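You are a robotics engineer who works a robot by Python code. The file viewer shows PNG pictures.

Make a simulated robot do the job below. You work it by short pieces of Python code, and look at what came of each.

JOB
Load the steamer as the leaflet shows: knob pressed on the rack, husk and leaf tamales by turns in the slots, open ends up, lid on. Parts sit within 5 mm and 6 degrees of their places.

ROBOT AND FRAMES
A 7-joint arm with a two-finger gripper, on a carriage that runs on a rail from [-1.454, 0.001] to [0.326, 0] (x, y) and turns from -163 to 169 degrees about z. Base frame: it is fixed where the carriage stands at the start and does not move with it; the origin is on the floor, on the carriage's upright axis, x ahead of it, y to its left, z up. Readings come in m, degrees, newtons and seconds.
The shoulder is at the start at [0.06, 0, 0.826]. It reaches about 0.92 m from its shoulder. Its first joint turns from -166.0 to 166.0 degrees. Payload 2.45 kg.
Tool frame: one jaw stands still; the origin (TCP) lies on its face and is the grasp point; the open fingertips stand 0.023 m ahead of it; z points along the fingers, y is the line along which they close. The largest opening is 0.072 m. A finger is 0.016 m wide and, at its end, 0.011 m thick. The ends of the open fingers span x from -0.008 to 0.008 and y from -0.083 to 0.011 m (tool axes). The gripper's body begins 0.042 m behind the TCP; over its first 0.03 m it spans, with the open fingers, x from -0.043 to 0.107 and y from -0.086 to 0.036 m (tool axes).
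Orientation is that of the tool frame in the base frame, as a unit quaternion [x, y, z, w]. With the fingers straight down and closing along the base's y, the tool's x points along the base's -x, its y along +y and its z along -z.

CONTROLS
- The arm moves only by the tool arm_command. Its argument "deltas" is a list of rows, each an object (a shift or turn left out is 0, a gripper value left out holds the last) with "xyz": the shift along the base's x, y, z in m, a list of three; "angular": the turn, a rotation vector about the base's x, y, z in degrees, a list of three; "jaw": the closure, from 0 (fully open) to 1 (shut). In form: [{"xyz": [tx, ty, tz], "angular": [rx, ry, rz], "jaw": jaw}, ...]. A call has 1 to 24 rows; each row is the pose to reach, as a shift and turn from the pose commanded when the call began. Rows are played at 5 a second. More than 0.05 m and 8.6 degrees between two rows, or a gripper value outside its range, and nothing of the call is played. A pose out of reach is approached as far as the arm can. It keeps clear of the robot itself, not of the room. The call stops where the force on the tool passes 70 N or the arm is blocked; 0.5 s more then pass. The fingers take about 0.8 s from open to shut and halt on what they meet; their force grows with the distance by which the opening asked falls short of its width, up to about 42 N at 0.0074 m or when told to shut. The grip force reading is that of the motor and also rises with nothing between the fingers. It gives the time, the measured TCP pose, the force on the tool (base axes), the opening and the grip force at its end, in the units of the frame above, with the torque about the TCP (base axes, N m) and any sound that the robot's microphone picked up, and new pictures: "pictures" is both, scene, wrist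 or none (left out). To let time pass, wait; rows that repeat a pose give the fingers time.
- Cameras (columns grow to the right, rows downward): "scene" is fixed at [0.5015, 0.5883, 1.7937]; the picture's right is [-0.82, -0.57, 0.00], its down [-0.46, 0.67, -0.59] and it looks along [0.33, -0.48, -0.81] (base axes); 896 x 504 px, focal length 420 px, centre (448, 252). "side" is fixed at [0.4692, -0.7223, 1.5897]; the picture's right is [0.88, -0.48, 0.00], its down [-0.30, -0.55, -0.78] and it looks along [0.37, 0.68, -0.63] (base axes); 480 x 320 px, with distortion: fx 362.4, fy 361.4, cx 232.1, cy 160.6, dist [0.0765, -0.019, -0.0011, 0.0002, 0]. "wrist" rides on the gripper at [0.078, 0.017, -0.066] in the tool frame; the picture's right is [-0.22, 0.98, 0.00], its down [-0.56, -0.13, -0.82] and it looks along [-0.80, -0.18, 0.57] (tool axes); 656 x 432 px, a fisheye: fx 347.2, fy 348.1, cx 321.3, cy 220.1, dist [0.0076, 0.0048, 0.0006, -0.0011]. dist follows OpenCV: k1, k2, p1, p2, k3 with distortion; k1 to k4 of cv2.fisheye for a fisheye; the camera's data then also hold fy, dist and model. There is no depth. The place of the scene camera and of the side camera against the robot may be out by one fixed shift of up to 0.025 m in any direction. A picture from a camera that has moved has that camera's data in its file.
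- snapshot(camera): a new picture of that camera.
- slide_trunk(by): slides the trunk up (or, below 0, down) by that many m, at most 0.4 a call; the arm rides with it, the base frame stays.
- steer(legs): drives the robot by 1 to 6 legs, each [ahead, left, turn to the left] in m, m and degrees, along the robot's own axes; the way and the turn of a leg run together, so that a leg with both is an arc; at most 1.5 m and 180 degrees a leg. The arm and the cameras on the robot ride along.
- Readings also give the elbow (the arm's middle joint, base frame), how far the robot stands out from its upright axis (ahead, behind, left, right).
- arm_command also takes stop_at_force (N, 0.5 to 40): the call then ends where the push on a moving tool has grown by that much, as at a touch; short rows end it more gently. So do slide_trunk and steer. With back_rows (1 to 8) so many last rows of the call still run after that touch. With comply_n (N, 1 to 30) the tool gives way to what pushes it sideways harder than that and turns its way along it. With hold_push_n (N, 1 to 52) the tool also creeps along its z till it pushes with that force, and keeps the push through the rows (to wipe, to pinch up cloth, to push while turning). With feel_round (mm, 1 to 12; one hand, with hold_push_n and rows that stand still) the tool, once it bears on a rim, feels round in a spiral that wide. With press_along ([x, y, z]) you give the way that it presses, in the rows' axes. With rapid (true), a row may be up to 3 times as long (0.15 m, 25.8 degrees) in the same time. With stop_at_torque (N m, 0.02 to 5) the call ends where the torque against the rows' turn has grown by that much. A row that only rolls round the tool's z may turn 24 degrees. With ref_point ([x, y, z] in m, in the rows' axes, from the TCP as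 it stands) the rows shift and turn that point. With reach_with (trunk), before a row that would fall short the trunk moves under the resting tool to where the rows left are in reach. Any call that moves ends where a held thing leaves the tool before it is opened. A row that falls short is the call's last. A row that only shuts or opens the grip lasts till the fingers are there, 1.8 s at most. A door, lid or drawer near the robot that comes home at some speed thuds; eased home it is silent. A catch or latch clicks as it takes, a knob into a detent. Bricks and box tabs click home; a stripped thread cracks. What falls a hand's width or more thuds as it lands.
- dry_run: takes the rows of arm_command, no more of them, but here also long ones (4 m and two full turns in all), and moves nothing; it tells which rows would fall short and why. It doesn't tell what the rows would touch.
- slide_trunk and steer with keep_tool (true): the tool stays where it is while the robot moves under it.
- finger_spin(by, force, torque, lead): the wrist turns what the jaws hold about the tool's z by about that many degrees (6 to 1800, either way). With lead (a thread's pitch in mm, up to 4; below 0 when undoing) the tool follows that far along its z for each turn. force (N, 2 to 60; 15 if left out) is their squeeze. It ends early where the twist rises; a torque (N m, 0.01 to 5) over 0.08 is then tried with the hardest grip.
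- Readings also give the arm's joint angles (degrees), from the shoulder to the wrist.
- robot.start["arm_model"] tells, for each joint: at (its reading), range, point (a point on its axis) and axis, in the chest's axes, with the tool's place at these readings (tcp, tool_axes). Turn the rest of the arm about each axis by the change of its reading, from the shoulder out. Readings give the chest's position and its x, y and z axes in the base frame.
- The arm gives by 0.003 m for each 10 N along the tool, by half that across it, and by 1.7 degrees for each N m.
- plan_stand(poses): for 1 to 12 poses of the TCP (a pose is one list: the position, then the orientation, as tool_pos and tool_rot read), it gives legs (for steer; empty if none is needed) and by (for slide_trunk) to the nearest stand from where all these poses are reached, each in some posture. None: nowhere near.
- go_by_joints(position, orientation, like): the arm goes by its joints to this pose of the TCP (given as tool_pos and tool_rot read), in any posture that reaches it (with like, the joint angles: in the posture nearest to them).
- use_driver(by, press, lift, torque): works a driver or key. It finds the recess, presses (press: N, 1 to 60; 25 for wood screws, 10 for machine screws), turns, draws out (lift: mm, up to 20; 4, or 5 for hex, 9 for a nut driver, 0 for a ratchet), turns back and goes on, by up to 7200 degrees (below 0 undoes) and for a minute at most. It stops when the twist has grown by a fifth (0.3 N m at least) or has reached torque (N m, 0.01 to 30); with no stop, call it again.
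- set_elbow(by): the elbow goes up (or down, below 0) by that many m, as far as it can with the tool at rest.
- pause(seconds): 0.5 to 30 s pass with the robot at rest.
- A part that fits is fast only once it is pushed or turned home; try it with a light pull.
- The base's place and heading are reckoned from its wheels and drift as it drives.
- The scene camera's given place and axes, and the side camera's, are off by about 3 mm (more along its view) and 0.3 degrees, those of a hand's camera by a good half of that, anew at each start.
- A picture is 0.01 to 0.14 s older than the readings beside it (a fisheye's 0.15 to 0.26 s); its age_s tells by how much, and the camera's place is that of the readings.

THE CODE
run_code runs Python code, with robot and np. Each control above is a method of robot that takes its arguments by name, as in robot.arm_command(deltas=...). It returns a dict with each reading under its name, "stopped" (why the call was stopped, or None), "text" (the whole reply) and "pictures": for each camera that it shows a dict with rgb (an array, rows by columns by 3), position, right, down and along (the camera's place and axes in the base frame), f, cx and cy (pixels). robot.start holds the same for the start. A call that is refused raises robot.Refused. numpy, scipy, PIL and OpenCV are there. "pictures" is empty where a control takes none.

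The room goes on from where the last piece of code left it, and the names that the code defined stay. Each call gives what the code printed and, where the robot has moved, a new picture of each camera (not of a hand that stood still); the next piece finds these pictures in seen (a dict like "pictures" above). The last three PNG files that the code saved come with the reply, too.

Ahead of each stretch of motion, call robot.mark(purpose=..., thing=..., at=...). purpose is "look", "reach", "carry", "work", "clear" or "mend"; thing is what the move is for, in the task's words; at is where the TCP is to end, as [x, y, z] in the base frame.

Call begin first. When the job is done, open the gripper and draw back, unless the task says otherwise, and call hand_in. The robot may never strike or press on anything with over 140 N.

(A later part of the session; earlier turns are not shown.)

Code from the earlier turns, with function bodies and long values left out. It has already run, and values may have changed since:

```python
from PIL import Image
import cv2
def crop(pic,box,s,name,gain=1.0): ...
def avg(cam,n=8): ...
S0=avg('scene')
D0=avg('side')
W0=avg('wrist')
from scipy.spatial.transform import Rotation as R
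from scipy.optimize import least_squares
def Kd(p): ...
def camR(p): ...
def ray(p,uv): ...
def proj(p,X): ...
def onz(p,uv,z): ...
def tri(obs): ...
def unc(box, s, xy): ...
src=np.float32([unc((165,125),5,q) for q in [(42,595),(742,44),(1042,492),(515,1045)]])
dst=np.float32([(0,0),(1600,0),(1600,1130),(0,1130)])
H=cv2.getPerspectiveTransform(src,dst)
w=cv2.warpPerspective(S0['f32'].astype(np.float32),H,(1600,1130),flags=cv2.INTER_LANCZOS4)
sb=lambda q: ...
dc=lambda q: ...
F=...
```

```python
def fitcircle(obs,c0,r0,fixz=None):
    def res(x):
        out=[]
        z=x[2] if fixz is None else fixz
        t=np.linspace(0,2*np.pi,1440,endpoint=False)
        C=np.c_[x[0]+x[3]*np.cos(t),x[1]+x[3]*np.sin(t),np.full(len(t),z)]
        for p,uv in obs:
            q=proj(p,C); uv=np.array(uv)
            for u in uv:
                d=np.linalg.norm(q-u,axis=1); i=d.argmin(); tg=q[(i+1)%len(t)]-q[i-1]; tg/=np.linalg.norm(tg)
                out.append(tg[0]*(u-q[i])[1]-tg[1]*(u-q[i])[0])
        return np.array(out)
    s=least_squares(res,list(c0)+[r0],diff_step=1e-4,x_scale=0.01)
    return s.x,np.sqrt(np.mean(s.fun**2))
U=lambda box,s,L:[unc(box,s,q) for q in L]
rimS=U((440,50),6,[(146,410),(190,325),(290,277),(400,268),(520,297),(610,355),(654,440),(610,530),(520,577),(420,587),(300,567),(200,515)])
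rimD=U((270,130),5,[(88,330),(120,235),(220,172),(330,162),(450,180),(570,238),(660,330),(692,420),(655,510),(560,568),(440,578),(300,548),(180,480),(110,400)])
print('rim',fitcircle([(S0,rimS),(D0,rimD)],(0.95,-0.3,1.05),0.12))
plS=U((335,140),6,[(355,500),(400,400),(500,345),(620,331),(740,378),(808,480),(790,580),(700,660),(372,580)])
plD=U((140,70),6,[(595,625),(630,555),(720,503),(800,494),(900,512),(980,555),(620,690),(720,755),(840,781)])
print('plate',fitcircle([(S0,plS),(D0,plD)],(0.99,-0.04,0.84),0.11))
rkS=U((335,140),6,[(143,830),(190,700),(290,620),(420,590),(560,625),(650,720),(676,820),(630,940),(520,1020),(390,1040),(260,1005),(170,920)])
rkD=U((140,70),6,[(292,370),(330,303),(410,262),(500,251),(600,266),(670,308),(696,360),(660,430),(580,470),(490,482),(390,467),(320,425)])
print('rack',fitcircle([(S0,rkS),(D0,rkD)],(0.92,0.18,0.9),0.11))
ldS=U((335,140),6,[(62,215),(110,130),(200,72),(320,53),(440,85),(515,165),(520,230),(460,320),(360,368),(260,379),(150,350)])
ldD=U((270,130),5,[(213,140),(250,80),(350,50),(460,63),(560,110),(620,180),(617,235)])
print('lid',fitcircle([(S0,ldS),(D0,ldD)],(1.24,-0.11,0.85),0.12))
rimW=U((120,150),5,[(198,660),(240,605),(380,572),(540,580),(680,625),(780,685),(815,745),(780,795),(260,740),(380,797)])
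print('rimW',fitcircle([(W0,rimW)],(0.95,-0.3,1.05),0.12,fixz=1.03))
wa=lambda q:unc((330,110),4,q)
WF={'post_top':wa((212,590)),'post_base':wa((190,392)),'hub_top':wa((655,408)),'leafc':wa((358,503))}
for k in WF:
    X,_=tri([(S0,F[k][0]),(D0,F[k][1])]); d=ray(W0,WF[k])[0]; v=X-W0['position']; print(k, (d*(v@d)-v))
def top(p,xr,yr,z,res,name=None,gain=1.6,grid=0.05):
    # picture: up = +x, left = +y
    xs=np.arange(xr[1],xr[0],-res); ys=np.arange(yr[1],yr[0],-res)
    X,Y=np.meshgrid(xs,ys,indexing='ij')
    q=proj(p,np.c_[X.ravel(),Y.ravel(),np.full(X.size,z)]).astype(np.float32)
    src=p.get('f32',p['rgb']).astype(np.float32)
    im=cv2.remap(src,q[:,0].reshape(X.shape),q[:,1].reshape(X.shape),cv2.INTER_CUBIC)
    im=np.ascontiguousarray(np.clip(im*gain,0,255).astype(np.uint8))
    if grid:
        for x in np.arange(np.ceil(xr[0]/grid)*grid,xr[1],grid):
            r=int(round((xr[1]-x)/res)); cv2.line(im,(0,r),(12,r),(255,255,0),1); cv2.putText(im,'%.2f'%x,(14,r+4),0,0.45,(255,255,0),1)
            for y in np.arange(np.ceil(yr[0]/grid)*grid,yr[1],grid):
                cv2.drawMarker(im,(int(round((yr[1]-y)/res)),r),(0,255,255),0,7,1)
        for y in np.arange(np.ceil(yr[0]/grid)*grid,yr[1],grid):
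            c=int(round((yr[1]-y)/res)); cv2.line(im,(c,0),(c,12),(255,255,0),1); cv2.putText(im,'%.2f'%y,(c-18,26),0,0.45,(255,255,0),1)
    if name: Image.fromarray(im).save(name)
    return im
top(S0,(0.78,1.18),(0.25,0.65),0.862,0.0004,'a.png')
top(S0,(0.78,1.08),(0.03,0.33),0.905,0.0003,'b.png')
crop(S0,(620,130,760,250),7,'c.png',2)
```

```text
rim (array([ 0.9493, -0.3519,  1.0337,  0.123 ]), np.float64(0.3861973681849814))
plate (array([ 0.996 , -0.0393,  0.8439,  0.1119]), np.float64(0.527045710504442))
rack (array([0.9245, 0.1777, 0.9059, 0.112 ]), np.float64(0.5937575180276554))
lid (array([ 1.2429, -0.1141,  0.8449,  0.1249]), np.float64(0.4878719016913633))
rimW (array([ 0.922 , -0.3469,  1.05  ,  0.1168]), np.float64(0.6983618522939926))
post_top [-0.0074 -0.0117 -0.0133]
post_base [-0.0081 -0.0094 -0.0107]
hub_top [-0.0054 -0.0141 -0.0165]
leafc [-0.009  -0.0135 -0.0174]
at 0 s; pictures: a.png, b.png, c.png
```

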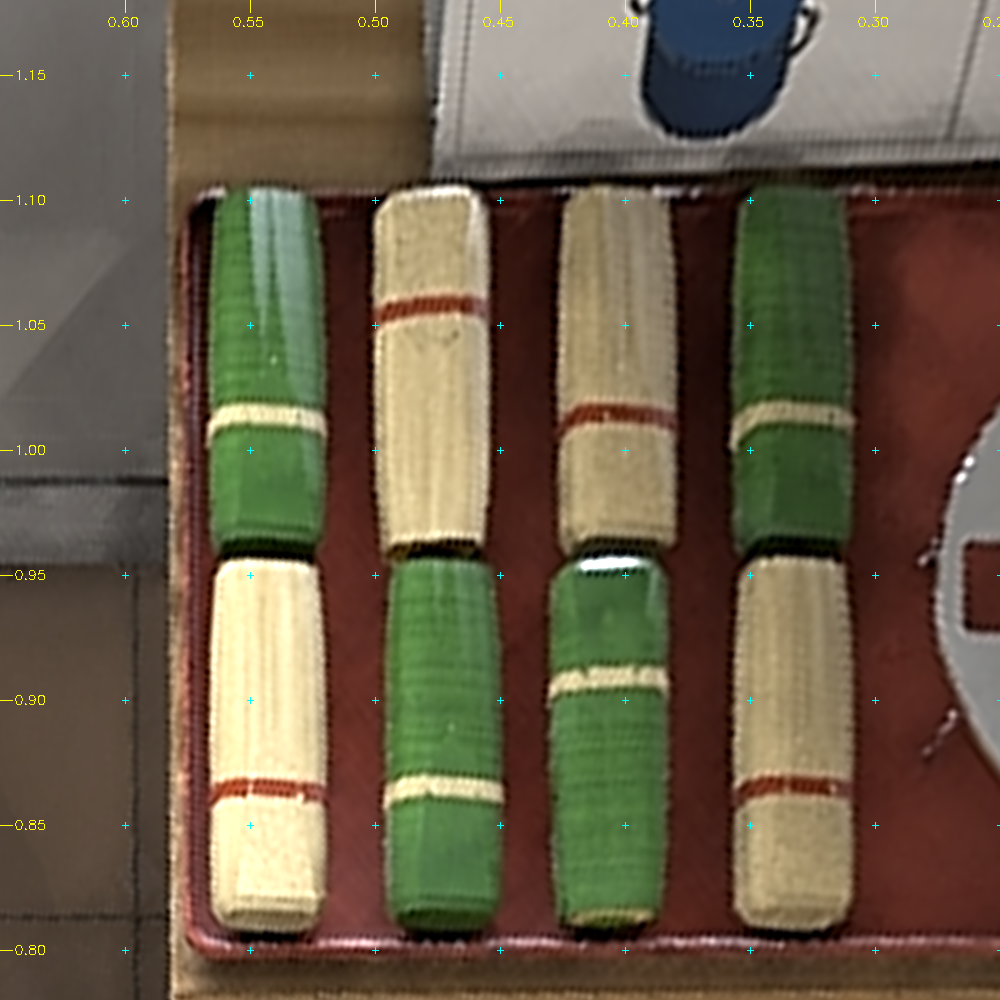

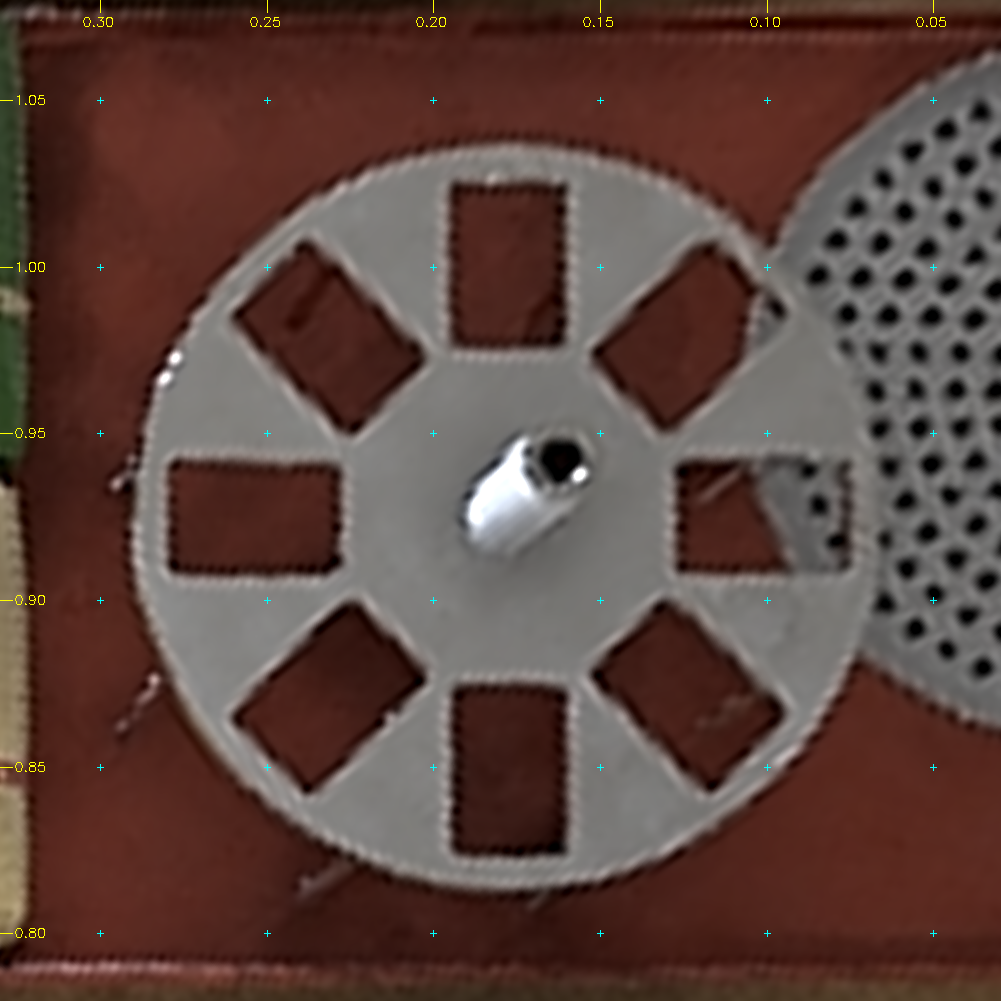

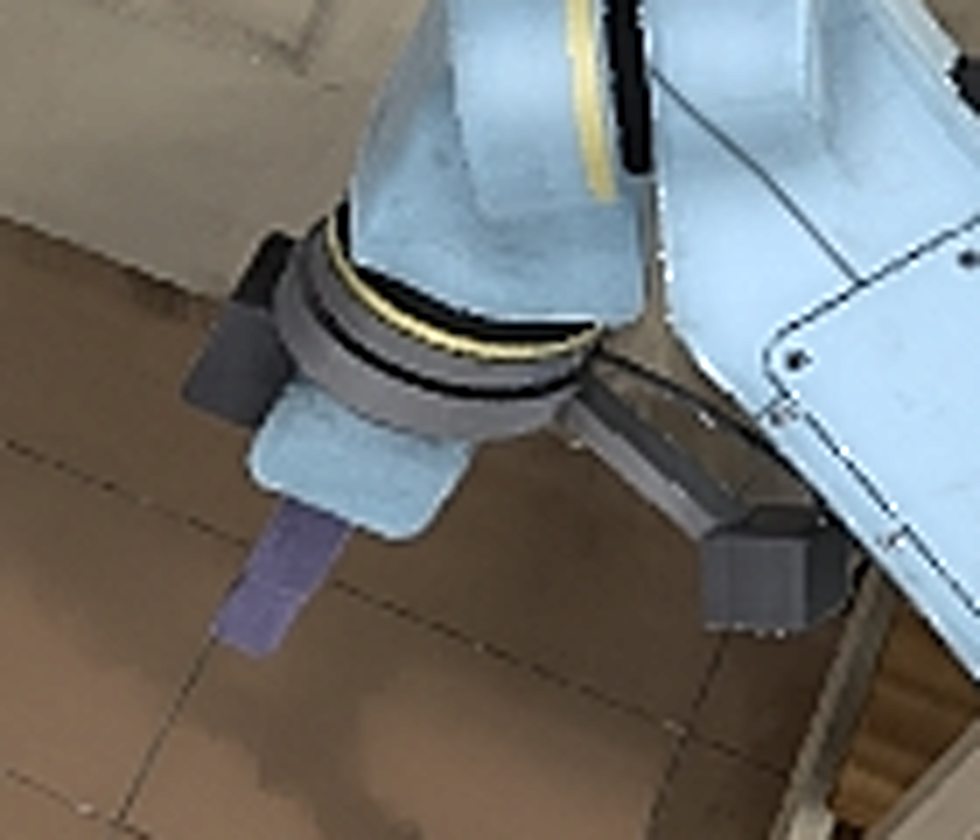

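```python
led=U((270,130),5,[(200,432),(260,421),(330,428),(400,452),(460,488),(505,530)])
for z in [0.86,0.87,0.88,0.89]:
    X=onz(D0,led,z); print(z,np.hypot(X[:,0]-0.9493,X[:,1]+0.3519))
hD=U((270,130),5,[(513,635),(590,677),(708,605),(655,551)]); hS=U((440,50),6,[(197,580),(181,612),(310,665),(345,640)])
for z in [0.995,1.005,1.015]:
    print(z,onz(D0,hD,z)[:,:2]-[0.9493,-0.3519],onz(S0,hS,z)[:,:2]-[0.9493,-0.3519])
AM=robot.start['arm_model']
q0=np.array(AM['at']);AP=np.array(AM['point']);AA=np.array(AM['axis']);AA/=np.linalg.norm(AA,axis=1)[:,None];RNG=np.array(AM['range'])
T0p=np.array(AM['tcp']);T0R=R.from_matrix(np.array(AM['tool_axes']).T).as_matrix()
def rod(a,t):
    K=np.array([[0,-a[2],a[1]],[a[2],0,-a[0]],[-a[1],a[0],0]]); return np.eye(3)+np.sin(t)*K+(1-np.cos(t))*K@K
def fk(q,chest,full=False):
    Rm=np.eye(3);t=np.array(chest,float);pts=[];axs=[]
    for i in range(7):
        pts.append(Rm@AP[i]+t);axs.append(Rm@AA[i])
        Ri=rod(AA[i],np.radians(q[i]-q0[i])); t=t+Rm@(AP[i]-Ri@AP[i]); Rm=Rm@Ri
    p=Rm@T0p+t
    return (p,Rm@T0R,np.array(pts),np.array(axs)) if full else (p,Rm@T0R)
for q4 in [2,5,10,15,20,30,147]:
    q=q0.copy();q[3]=q4;p,Rm,pts,axs=fk(q,[0,0,0],True);print(q4,np.linalg.norm(pts[5]-pts[1]))
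# gripper outline in tool frame from wrist picture
Rt=R.from_quat(robot.start['tool_rot']).as_matrix();pt=np.array(robot.start['tool_pos'])
def wtool(p,Rt,pt):
    q=dict(p); q['position']=Rt.T@(p['position']-pt)
    for k in('right','down','along'): q[k]=Rt.T@p[k]
    return q
WT=wtool(W0,Rt,pt); print(WT['position'])
def onx(p,uv,x):
    d=ray(p,uv); o=np.array(p['position']); return o+d*((x-o[0])/d[:,0])[:,None]
crop(W0,(0,100,480,432),3,'a.png',1.8)
crop(D0,(0,0,130,170),7,'b.png',2.2)
print(proj(S0,[pt+Rt@np.array(v) for v in [(0.008,0.011,0.023),(-0.008,0.011,0.023)]]),unc((620,130),7,(262,660)),unc((620,130),7,(213,638)))
```

```text
0.86 [0.1125 0.1152 0.116  0.1159 0.1157 0.1152]
0.87 [0.1048 0.1061 0.1061 0.1062 0.1069 0.1079]
0.88 [0.0975 0.0971 0.0963 0.0966 0.0984 0.1009]
0.89 [0.0906 0.0883 0.0865 0.087  0.0901 0.0944]
0.995 [[-0.0315 -0.1194]
 [-0.0204 -0.1467]
 [ 0.0456 -0.1444]
 [ 0.0489 -0.1163]] [[ 0.0386  0.115 ]
 [ 0.0324  0.1386]
 [-0.0371  0.1354]
 [-0.0416  0.1112]]
1.005 [[-0.039  -0.1236]
 [-0.0281 -0.1505]
 [ 0.0367 -0.1482]
 [ 0.04   -0.1206]] [[ 0.0325  0.1253]
 [ 0.0264  0.1486]
 [-0.0422  0.1454]
 [-0.0467  0.1216]]
1.015 [[-0.0466 -0.1279]
 [-0.0358 -0.1543]
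 [ 0.0279 -0.152 ]
 [ 0.0311 -0.1249]] [[ 0.0264  0.1356]
 [ 0.0204  0.1587]
 [-0.0474  0.1555]
 [-0.0518  0.132 ]]
2 0.7312007818480548
5 0.7326272060912348
10 0.7339022749658783
15 0.733797517106464
20 0.7323131393013853
30 0.72521996649723
147 0.2914716237562549
[ 0.0753  0.0161 -0.0642]
[[657.2529 228.5143]
 [648.8787 224.7408]] [657.     223.8571] [650.     220.7143]
at 0 s; pictures: a.png, b.png
```

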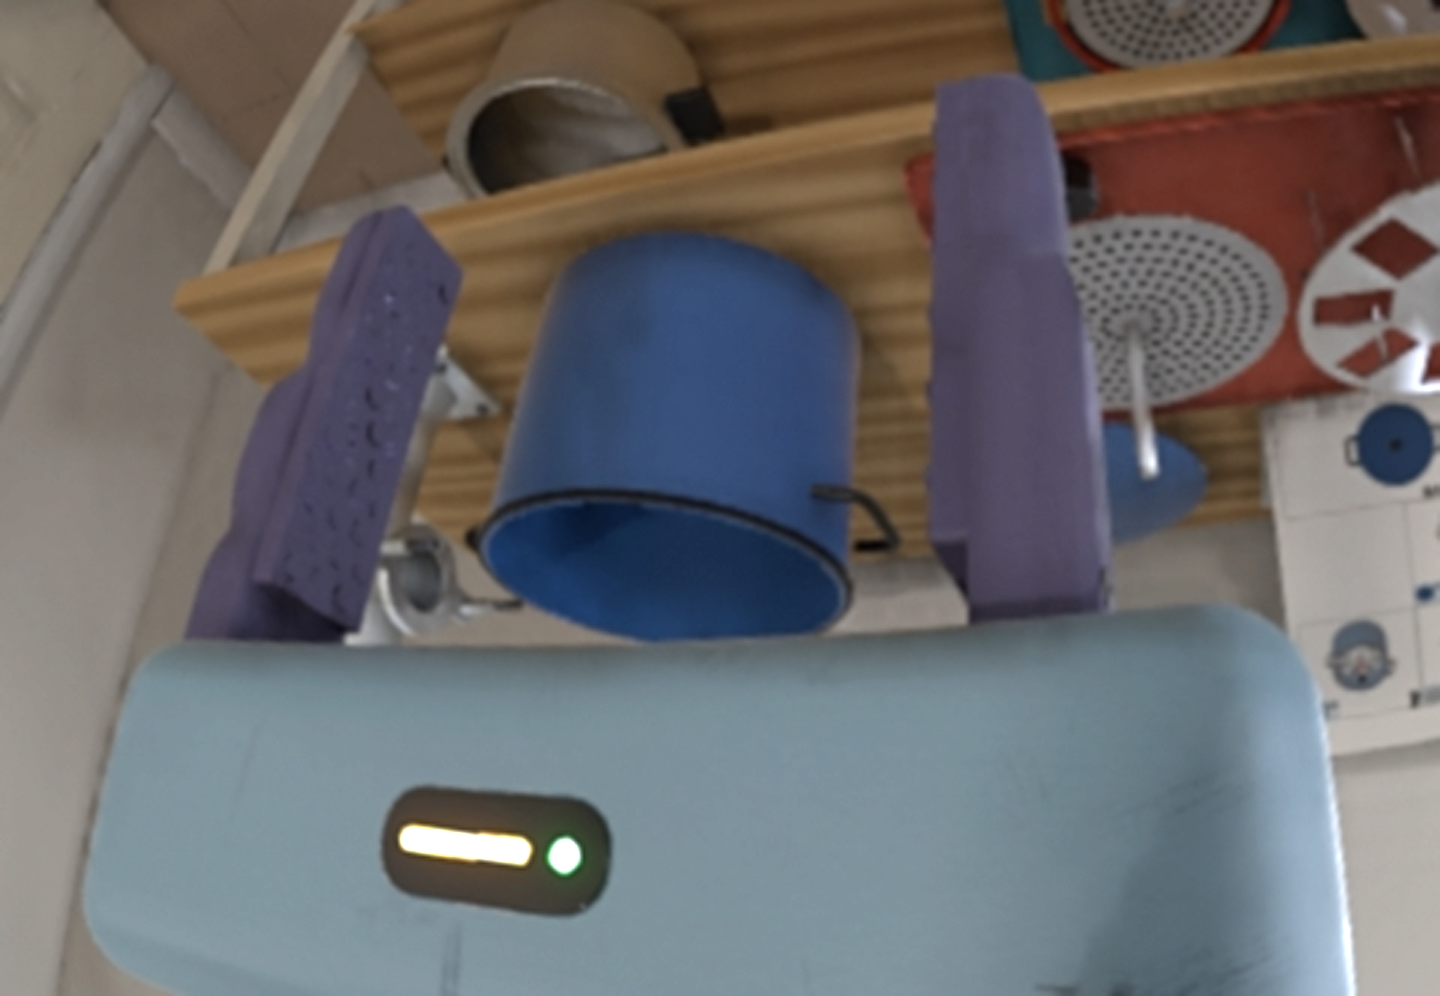

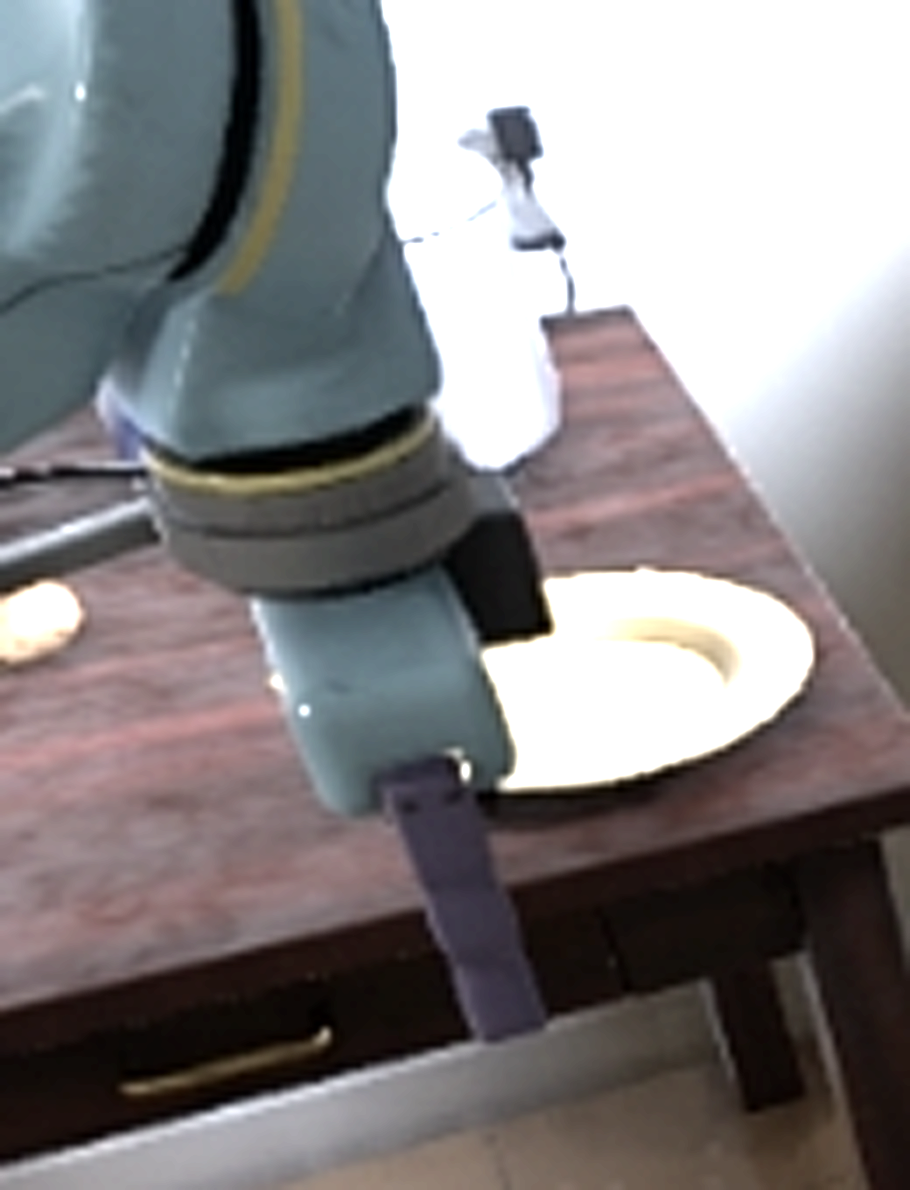

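```python
w3=lambda L:U((0,100),3,L)
print('fixed face',onx(WT,w3([(938,88),(932,300),(932,540),(966,542)]),0.008))
print('fixed outer',onx(WT,w3([(1025,78),(1055,150),(1067,255),(1090,350),(1110,550)]),0.008))
print('moving',onx(WT,w3([(405,205),(275,585),(355,225),(310,350),(265,405),(190,630)]),0.008),onx(WT,w3([(462,270),(358,628)]),-0.008))
print('body',onx(WT,w3([(170,643),(700,645),(1220,603),(1325,720),(85,900)]),0.016))
ST=wtool(S0,Rt,pt);DT=wtool(D0,Rt,pt)
# shift from fingertip corners + wrist rays
def shifted(p,s):
    q=dict(p);q['position']=np.array(p['position'])+s;return q
def res(s):
    o=[]
    S=shifted(S0,s);D=shifted(D0,s)
    o+=list((proj(S,[pt+Rt@np.array([0,0.008,0.023])])[0]-unc((620,130),7,(238,650))))
    o+=list((proj(D,[pt+Rt@np.array([0,-0.080,0.023])])[0]-unc((0,0),7,(512,1035))))
    for k in WF:
        X,_=tri([(S,F[k][0]),(D,F[k][1])]); o+=list(proj(W0,X)[0]-WF[k])
    return np.array(o)
s=least_squares(res,np.zeros(3),x_scale=0.01);print(s.x,s.fun)
SH=s.x
def ony(p,uv,y):
    d=ray(p,uv); o=np.array(p['position']); return o+d*((y-o[1])/d[:,1])[:,None]
DT=wtool(shifted(D0,SH),Rt,pt);ST=wtool(shifted(S0,SH),Rt,pt)
print('body end',ony(DT,U((0,0),7,[(335,810),(510,775),(512,1035)]),-0.084))
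for y in(-0.03,-0.02,-0.015): print('block',y,ony(DT,U((0,0),7,[(552,632),(520,510)]),y))
for y in(0.03,0.02,0.015): print('blockS',y,ony(ST,U((620,130),7,[(183,395),(228,305)]),y))
print('flange',ony(DT,U((0,0),7,[(165,535),(472,500),(145,460),(440,385),(395,130)]),0))
print('flangeS',ony(ST,U((620,130),7,[(275,310),(570,410),(600,335),(570,395),(710,530),(700,600),(850,590),(800,630)]),0))
```

```text
fixed face [[ 0.008  -0.0016  0.0188]
 [ 0.008  -0.0016 -0.0091]
 [ 0.008  -0.0012 -0.0314]
 [ 0.008   0.0013 -0.0319]]
fixed outer [[ 0.008   0.0074  0.0181]
 [ 0.008   0.0098  0.0069]
 [ 0.008   0.0101 -0.0062]
 [ 0.008   0.0114 -0.0163]
 [ 0.008   0.0117 -0.0336]]
moving [[ 0.008  -0.0704  0.0187]
 [ 0.008  -0.0692 -0.0324]
 [ 0.008  -0.0787  0.0175]
 [ 0.008  -0.0771 -0.0024]
 [ 0.008  -0.0818 -0.0095]
 [ 0.008  -0.0818 -0.0376]] [[-0.008  -0.073   0.0215]
 [-0.008  -0.0723 -0.0304]]
body [[ 0.016  -0.0729 -0.0422]
 [ 0.016  -0.0149 -0.0417]
 [ 0.016   0.0186 -0.0415]
 [ 0.016   0.0239 -0.0495]
 [ 0.016  -0.0772 -0.068 ]]
[-0.0035 -0.0108 -0.0157] [-0.4172  0.6496 -0.4339 -2.5815  0.5141 -0.19   -0.6465 -0.5117  1.5649  0.7632  1.1397  1.6211]
body end [[ 0.0199 -0.084  -0.0466]
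 [-0.018  -0.084  -0.0453]
 [ 0.0008 -0.084   0.0259]]
block -0.03 [[-0.04   -0.03   -0.0524]
 [-0.0413 -0.03   -0.0853]]
block -0.02 [[-0.0406 -0.02   -0.0476]
 [-0.042  -0.02   -0.081 ]]
block -0.015 [[-0.041  -0.015  -0.0451]
 [-0.0423 -0.015  -0.0788]]
blockS 0.03 [[-0.0416  0.03   -0.067 ]
 [-0.0422  0.03   -0.0958]]
blockS 0.02 [[-0.0418  0.02   -0.0586]
 [-0.0424  0.02   -0.0879]]
blockS 0.015 [[-0.0419  0.015  -0.0544]
 [-0.0426  0.015  -0.084 ]]
flange [[ 0.0348  0.     -0.0825]
 [-0.0332  0.     -0.0772]
 [ 0.0326  0.     -0.1012]
 [-0.0344  0.     -0.1072]
 [-0.0423  0.     -0.1667]]
flangeS [[-0.0329  0.     -0.0759]
 [ 0.0342  0.     -0.081 ]
 [ 0.0304  0.     -0.1028]
 [ 0.0324  0.     -0.0848]
 [ 0.0738  0.     -0.0648]
 [ 0.0815  0.     -0.0452]
 [ 0.105   0.     -0.0641]
 [ 0.1024  0.     -0.0483]]
at 0 s; pictures: none, as the robot has not moved
```

```python
robot.mark(purpose="reach",thing="perforated rack plate",at=[0.795,-0.055,1.206])
r=robot.steer(legs=[[0.324,0,0]]);print(r['text'])
r=robot.slide_trunk(by=0.26,keep_tool=True);print(r['text'])
last=r
```

```text
clock: 2.4
tool_pos: [0.7922, -0.0541, 1.2052]
tool_rot: [0.001, 1.0, 0.0, 0.001]
wrist_force: [0.5, -0.1, 0.0]
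torque: [0.01, -0.03, 0.01]
finger_gap: 0.0714
finger_force: 0.1
joint angles: [4.9, 15.0, -4.4, 48.7, -67.2, 157.7, -77.0]
elbow: [0.5242, -0.0167, 1.2097]
trunk travel left (down, up): [-0.309, 0.281]
robot x, y, heading: [0.3209, -0.0008, -0.0]
stands out: [0.529, 1.986, 0.226, 0.219]
chest position: [0.3216, -0.0004, 0.8267]
chest axes: [[1.0, -0.0017, 0.0], [0.0017, 1.0, 0.0], [0.0, 0.0, 1.0]]
clock: 6.7
tool_pos: [0.7938, -0.0559, 1.2049]
tool_rot: [0.002, 1.0, 0.0, -0.001]
wrist_force: [-0.4, -0.5, 0.0]
torque: [0.02, 0.01, 0.01]
finger_gap: 0.0714
finger_force: 0.1
joint angles: [3.7, 9.2, -4.5, 104.4, -21.4, 78.4, -30.6]
elbow: [0.4849, -0.0103, 1.4825]
trunk travel left (down, up): [-0.569, 0.021]
robot x, y, heading: [0.3222, -0.0002, -0.1]
stands out: [0.533, 1.987, 0.226, 0.218]
chest position: [0.3216, -0.0002, 1.0866]
chest axes: [[1.0, -0.0017, 0.0], [0.0017, 1.0, 0.0], [0.0, 0.0, 1.0]]
at 7 s; pictures: scene, wrist, side
```

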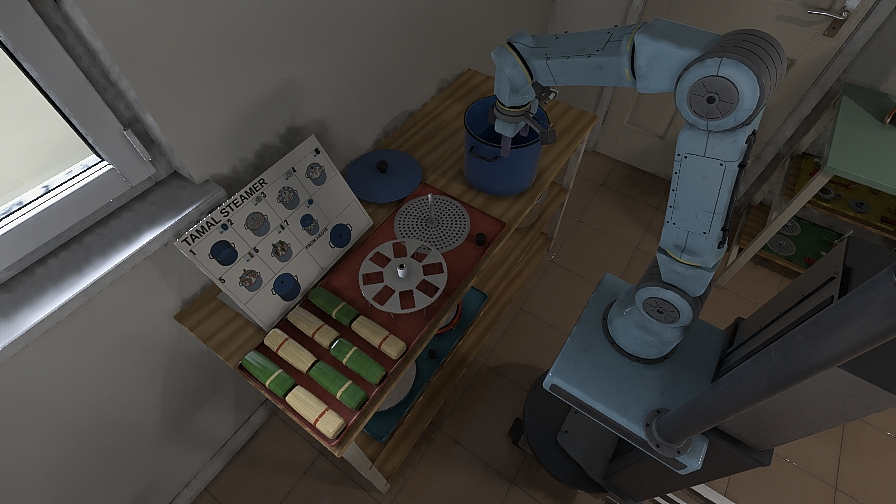

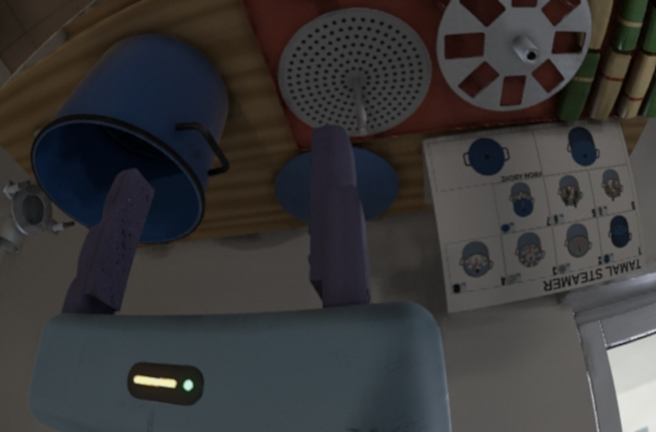

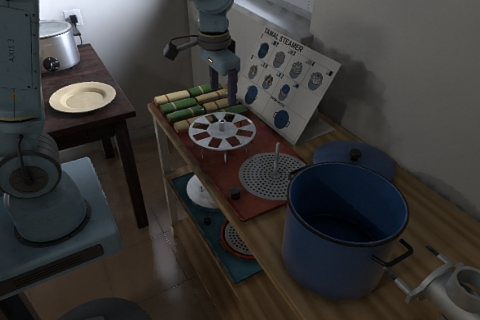

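```python
S1=avg('scene',6);D1=avg('side',6);W1=avg('wrist',8); r1=last
print(robot.snapshot(camera='wrist').keys())
print(fk(last['joint angles'],last['chest position']))
def pose(r): return np.array(r['tool_pos']),R.from_quat(r['tool_rot']).as_matrix()
p1,R1=pose(r1);print({k:v for k,v in wtool(W1,R1,p1).items() if k in('position','right','down','along')})
crop(W1,(260,0,656,200),3.5,'a.png',2.0)
crop(W1,(0,20,260,260),4.5,'b.png',2.4)
crop(W1['rgb'][::-1,::-1].copy(),(0,432-320,656-410,432-110),6,'c.png',2.0)
```

```text
dict_keys(['stopped', 'text', 'taken', 'pictures'])
(array([ 0.7929, -0.0551,  1.2051]), array([[-1.    ,  0.0008,  0.0013],
       [ 0.0008,  1.    ,  0.    ],
       [-0.0013,  0.    , -1.    ]]))
{'position': array([ 0.0761,  0.0163, -0.0653]), 'right': array([-0.2178,  0.976 , -0.0004]), 'down': array([-0.5572, -0.1248, -0.8209]), 'along': array([-0.8014, -0.1785,  0.571 ])}
at 7 s; pictures: a.png, b.png, c.png
```

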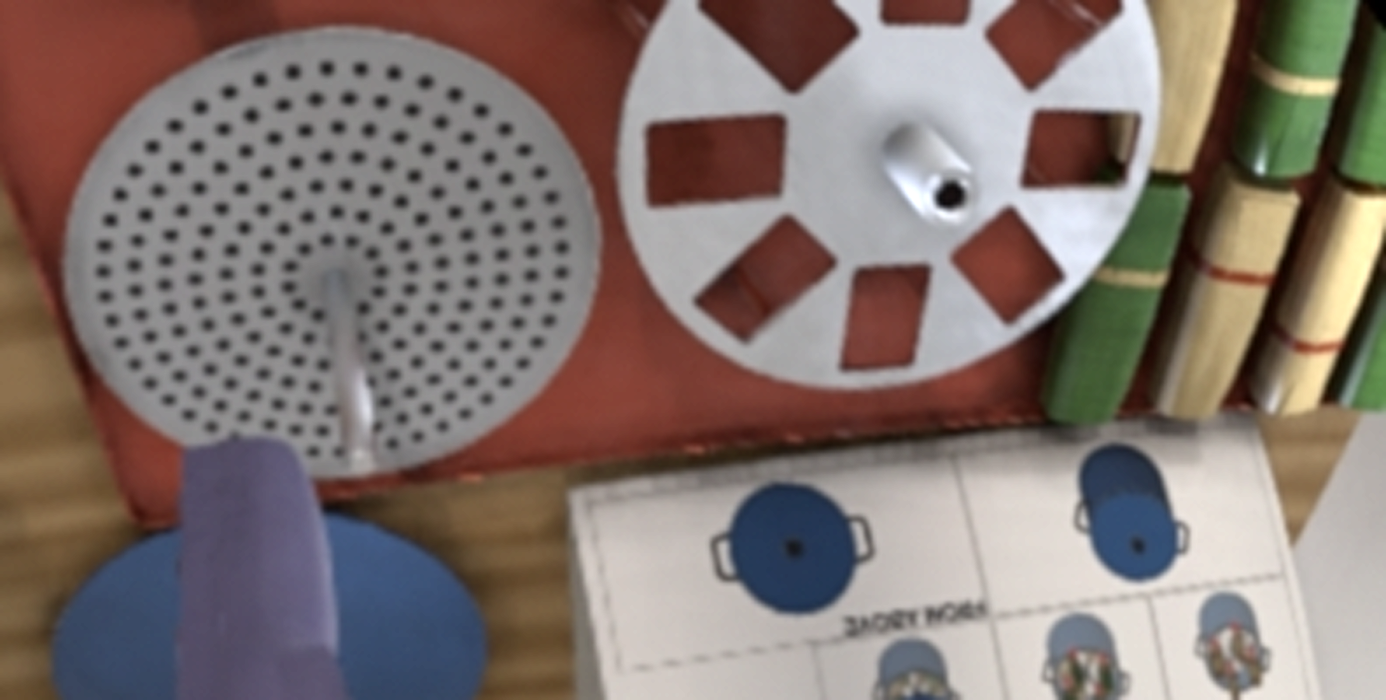

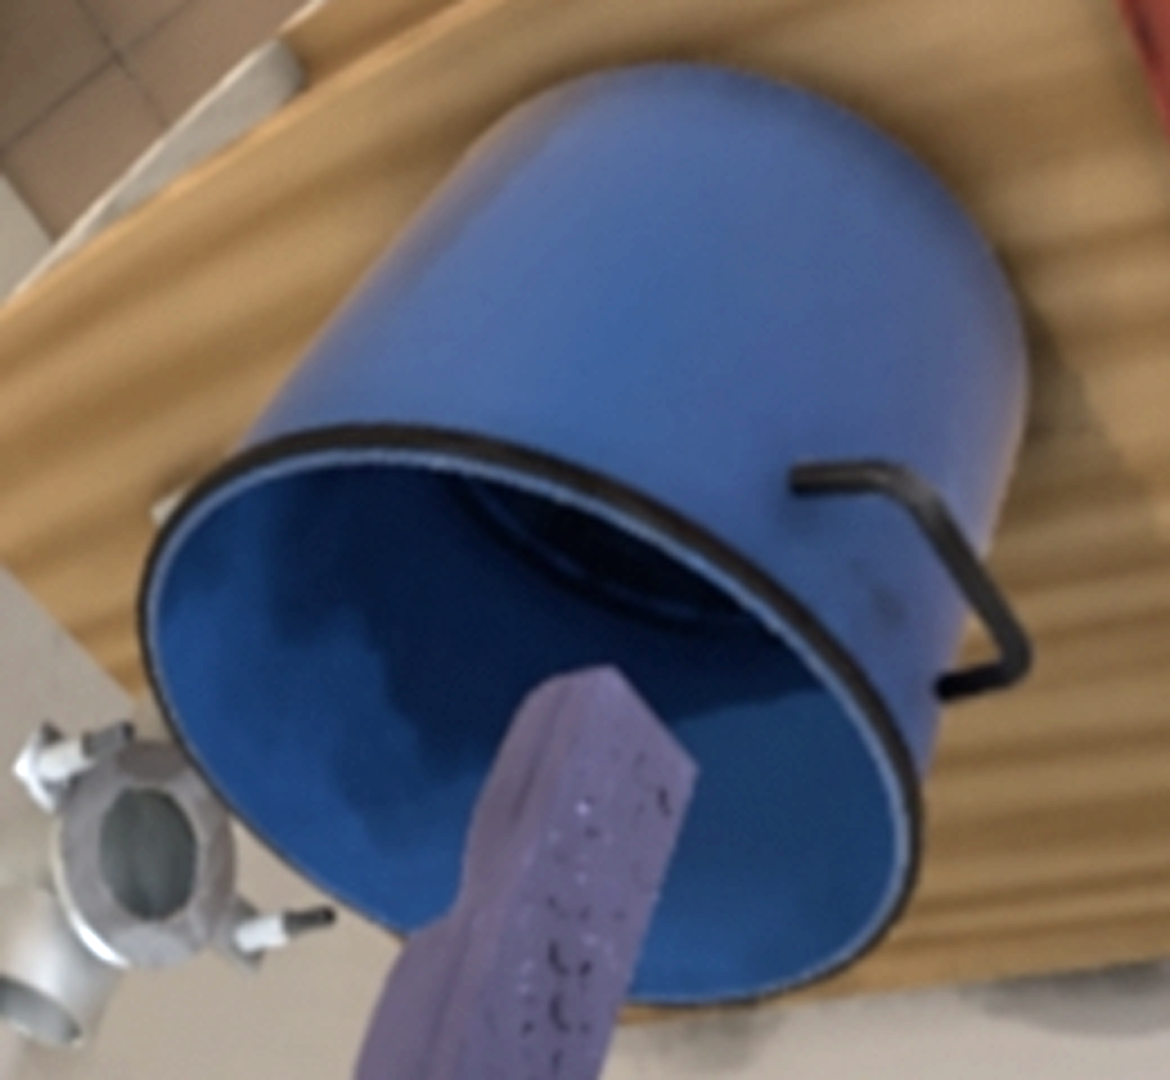

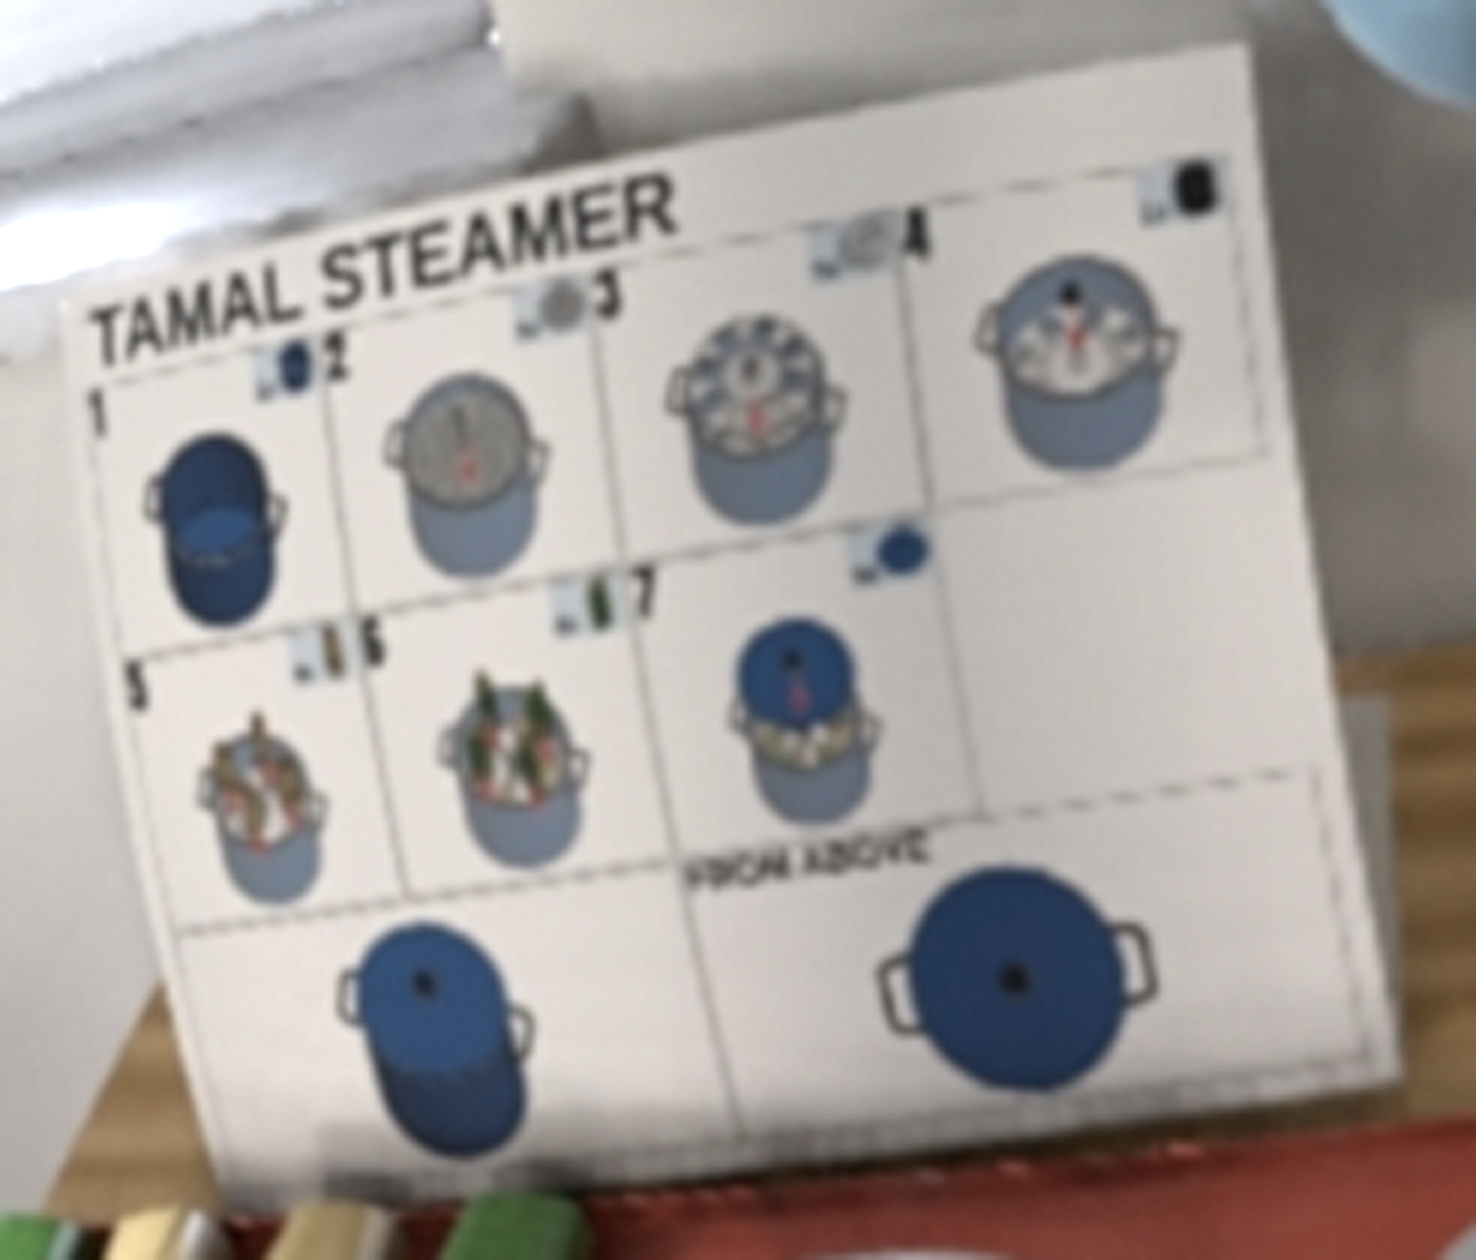

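```python
from scipy.ndimage import map_coordinates, gaussian_filter1d
def circ(c,r,n=72,a0=0,a1=360):
    t=np.radians(np.linspace(a0,a1,n,endpoint=False))
    return np.c_[c[0]+r*np.cos(t),c[1]+r*np.sin(t),np.full(n,c[2])],np.c_[-np.sin(t),np.cos(t),np.zeros(n)]
def slots(c,yaw,ri=0.05,ro=0.102,w=0.035,m=4):
    Ps=[];Ts=[]
    for k in range(8):
        a=np.radians(yaw+45*k);e=np.array([np.cos(a),np.sin(a),0]);t=np.array([-e[1],e[0],0])
        cs=[ri*e-w/2*t,ro*e-w/2*t,ro*e+w/2*t,ri*e+w/2*t]
        for i in range(4):
            A,B=cs[i],cs[(i+1)%4]
            for f in np.linspace(0.2,0.8,m): Ps.append(np.array(c)+A+(B-A)*f);Ts.append((B-A)/np.linalg.norm(B-A))
    return np.array(Ps),np.array(Ts)
def edges(p,Pt,Tg,rng=3,thr=4):
    im=p.get('f32',p['rgb']).astype(float)
    q=proj(p,Pt);t=proj(p,Pt+1e-4*Tg)-q;t/=np.linalg.norm(t,axis=1)[:,None];n=np.c_[-t[:,1],t[:,0]]
    s=np.arange(-rng-1,rng+1.01,0.1)
    xy=q[:,None,:]+s[None,:,None]*n[:,None,:]
    v=np.stack([map_coordinates(im[...,c],[xy[...,1],xy[...,0]],order=1,mode='nearest') for c in range(3)],-1)
    g=np.linalg.norm(gaussian_filter1d(v,6,axis=1,order=1),axis=2)*10
    g[:,:10]=0;g[:,-10:]=0
    i=g.argmax(1);gm=g.max(1);h,w=im.shape[:2]
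    ok=(gm>thr)&(i>11)&(i<len(s)-12)&(q[:,0]>3)&(q[:,0]<w-4)&(q[:,1]>3)&(q[:,1]<h-4)
    return q+s[i][:,None]*n,n,ok
def adj(p,d):
    q=dict(p);q['position']=np.array(p['position'])+d[:3];M=R.from_rotvec(d[3:6]).as_matrix()@camR(p)
    q['right'],q['down'],q['along']=M.T;return q
def adjw(p,d):
    M=camR(p);return adj(p,np.r_[M@d[:3],M@d[3:6]])
def overlay(p,Ps,box,s,name,gain=1.8,pts2=None):
    x0,y0,x1,y1=box
    im=cv2.resize(p['rgb'][y0:y1,x0:x1],None,fx=s,fy=s,interpolation=cv2.INTER_CUBIC)
    im=np.ascontiguousarray(np.clip(im.astype(float)*gain,0,255).astype(np.uint8))
    cols=[(255,255,0),(0,255,255),(255,0,255),(0,255,0),(255,128,0)]
    for j,X in enumerate(Ps):
        for u in (proj(p,X)-[x0,y0]+0.5)*s-0.5:
            if np.all(np.abs(u)<1e4): cv2.circle(im,(int(round(u[0])),int(round(u[1]))),1,cols[j%5],-1)
    if pts2 is not None:
        for u in (np.array(pts2)-[x0,y0]+0.5)*s-0.5: cv2.circle(im,(int(round(u[0])),int(round(u[1]))),2,(255,0,0),-1)
    if name: Image.fromarray(im).save(name)
    return im
# params: shift(3) scene(6) side(6) wrist(6) odo(1) | rack xyz,yaw,ri,ro,w,R | plate xyz,R | rim xyz,R
x0=np.r_[SH,np.zeros(19),np.array([0.9245,0.1777,0.9059])+SH,0,0.05,0.102,0.035,0.112,np.array([0.996,-0.0393,0.8439])+SH,0.112,np.array([0.9493,-0.3519,1.0337])+SH,0.123]
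def cams(x): return [adj(shifted(S0,x[:3]),x[3:9]),adj(shifted(D0,x[:3]),x[9:15]),shifted(adjw(W0,x[15:21]),[x[21],0,0]),adjw(W1,x[15:21])]
def model(x):
    a=slots(x[22:25],np.degrees(x[25]),*x[26:29]);b=circ(x[22:25],x[29]);c=circ(x[30:33],x[33])
    return np.vstack([a[0],b[0],c[0]]),np.vstack([a[1],b[1],c[1]])
rimW1=U((0,20),4.5,[(143,610),(190,500),(290,445),(390,434),(520,455),(650,510),(780,605),(870,710),(915,840),(880,935),(790,992),(680,1005),(300,880),(190,760)])
rims=[rimS,rimD,rimW,rimW1]
def curve_res(p,C,uv):
    q=proj(p,C);o=[]
    for u in uv:
        i=np.linalg.norm(q-u,axis=1).argmin();tg=q[(i+1)%len(q)]-q[i-1];tg/=np.linalg.norm(tg);o.append(tg[0]*(u-q[i])[1]-tg[1]*(u-q[i])[0])
    return np.array(o)
x=x0.copy()
for it,rg in enumerate([4,2.5,1.5,1.5]):
    Pm,Tm=model(x);E=[edges(c,Pm,Tm,rg if j>1 else min(rg,2)) for j,c in enumerate(cams(x))]
    def res(x):
        Pm,_=model(x);o=[];cs=cams(x)
        for c,(e,n,ok),rm in zip(cs,E,rims):
            o+=list((((proj(c,Pm)-e)*n).sum(1))[ok]/0.8)
            o+=list(curve_res(c,circ(x[34:37],x[37],720)[0],rm)/0.5)
        o+=list((proj(cs[0],[pt+[x[21],0,0]+Rt@np.array([0,0.008,0.0225])])[0]-unc((620,130),7,(238,650)))/0.8)
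        o+=list((proj(cs[1],[pt+[x[21],0,0]+Rt@np.array([0,-0.080,0.0225])])[0]-unc((0,0),7,(512,1035)))/0.8)
        sg=np.r_[[0.003]*3,[0.005]*3]
        o+=list(x[3:9]/sg)+list(x[9:15]/sg)+list(x[15:21]/sg*1.8)+[x[21]/0.003]
        return np.array(o)
    s=least_squares(res,x,x_scale=0.01,loss='soft_l1');x=s.x;print(s.cost,[k[2].sum() for k in E])
print(x[:22]);print('rack',x[22:30],'plate',x[30:34],'rim',x[34:38])
print('sd',np.sqrt(np.diag(np.linalg.inv(s.jac.T@s.jac)))[22:])
XB=x.copy();cs=cams(x)
overlay(cs[3],[model(x)[0],circ(x[34:37],x[37])[0]],(0,0,656,260),2.4,'a.png')
```

```text
204.16962397069418 [np.int64(260), np.int64(239), np.int64(231), np.int64(190)]
110.46112333547404 [np.int64(263), np.int64(243), np.int64(230), np.int64(217)]
76.55438457603432 [np.int64(265), np.int64(246), np.int64(233), np.int64(217)]
76.4833450261975 [np.int64(265), np.int64(246), np.int64(233), np.int64(217)]
[-0.0001 -0.0049 -0.011   0.0027 -0.0002  0.001   0.0014 -0.0007 -0.006  -0.0027  0.0002 -0.001  -0.003   0.0026 -0.0063  0.0002  0.0003 -0.0019 -0.0001
  0.0018  0.0036  0.0023]
rack [ 0.928   0.1693  0.8904 -0.0023  0.0505  0.1023  0.0346  0.1125] plate [ 0.9972 -0.0496  0.8279  0.1138] rim [ 0.9474 -0.3614  1.0198  0.1228]
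sd [0.0013 0.0016 0.0021 0.0019 0.0003 0.0004 0.0003 0.0005 0.0016 0.0015 0.0023 0.0005 0.0015 0.0018 0.0018 0.0005]
at 7 s; pictures: a.png
```

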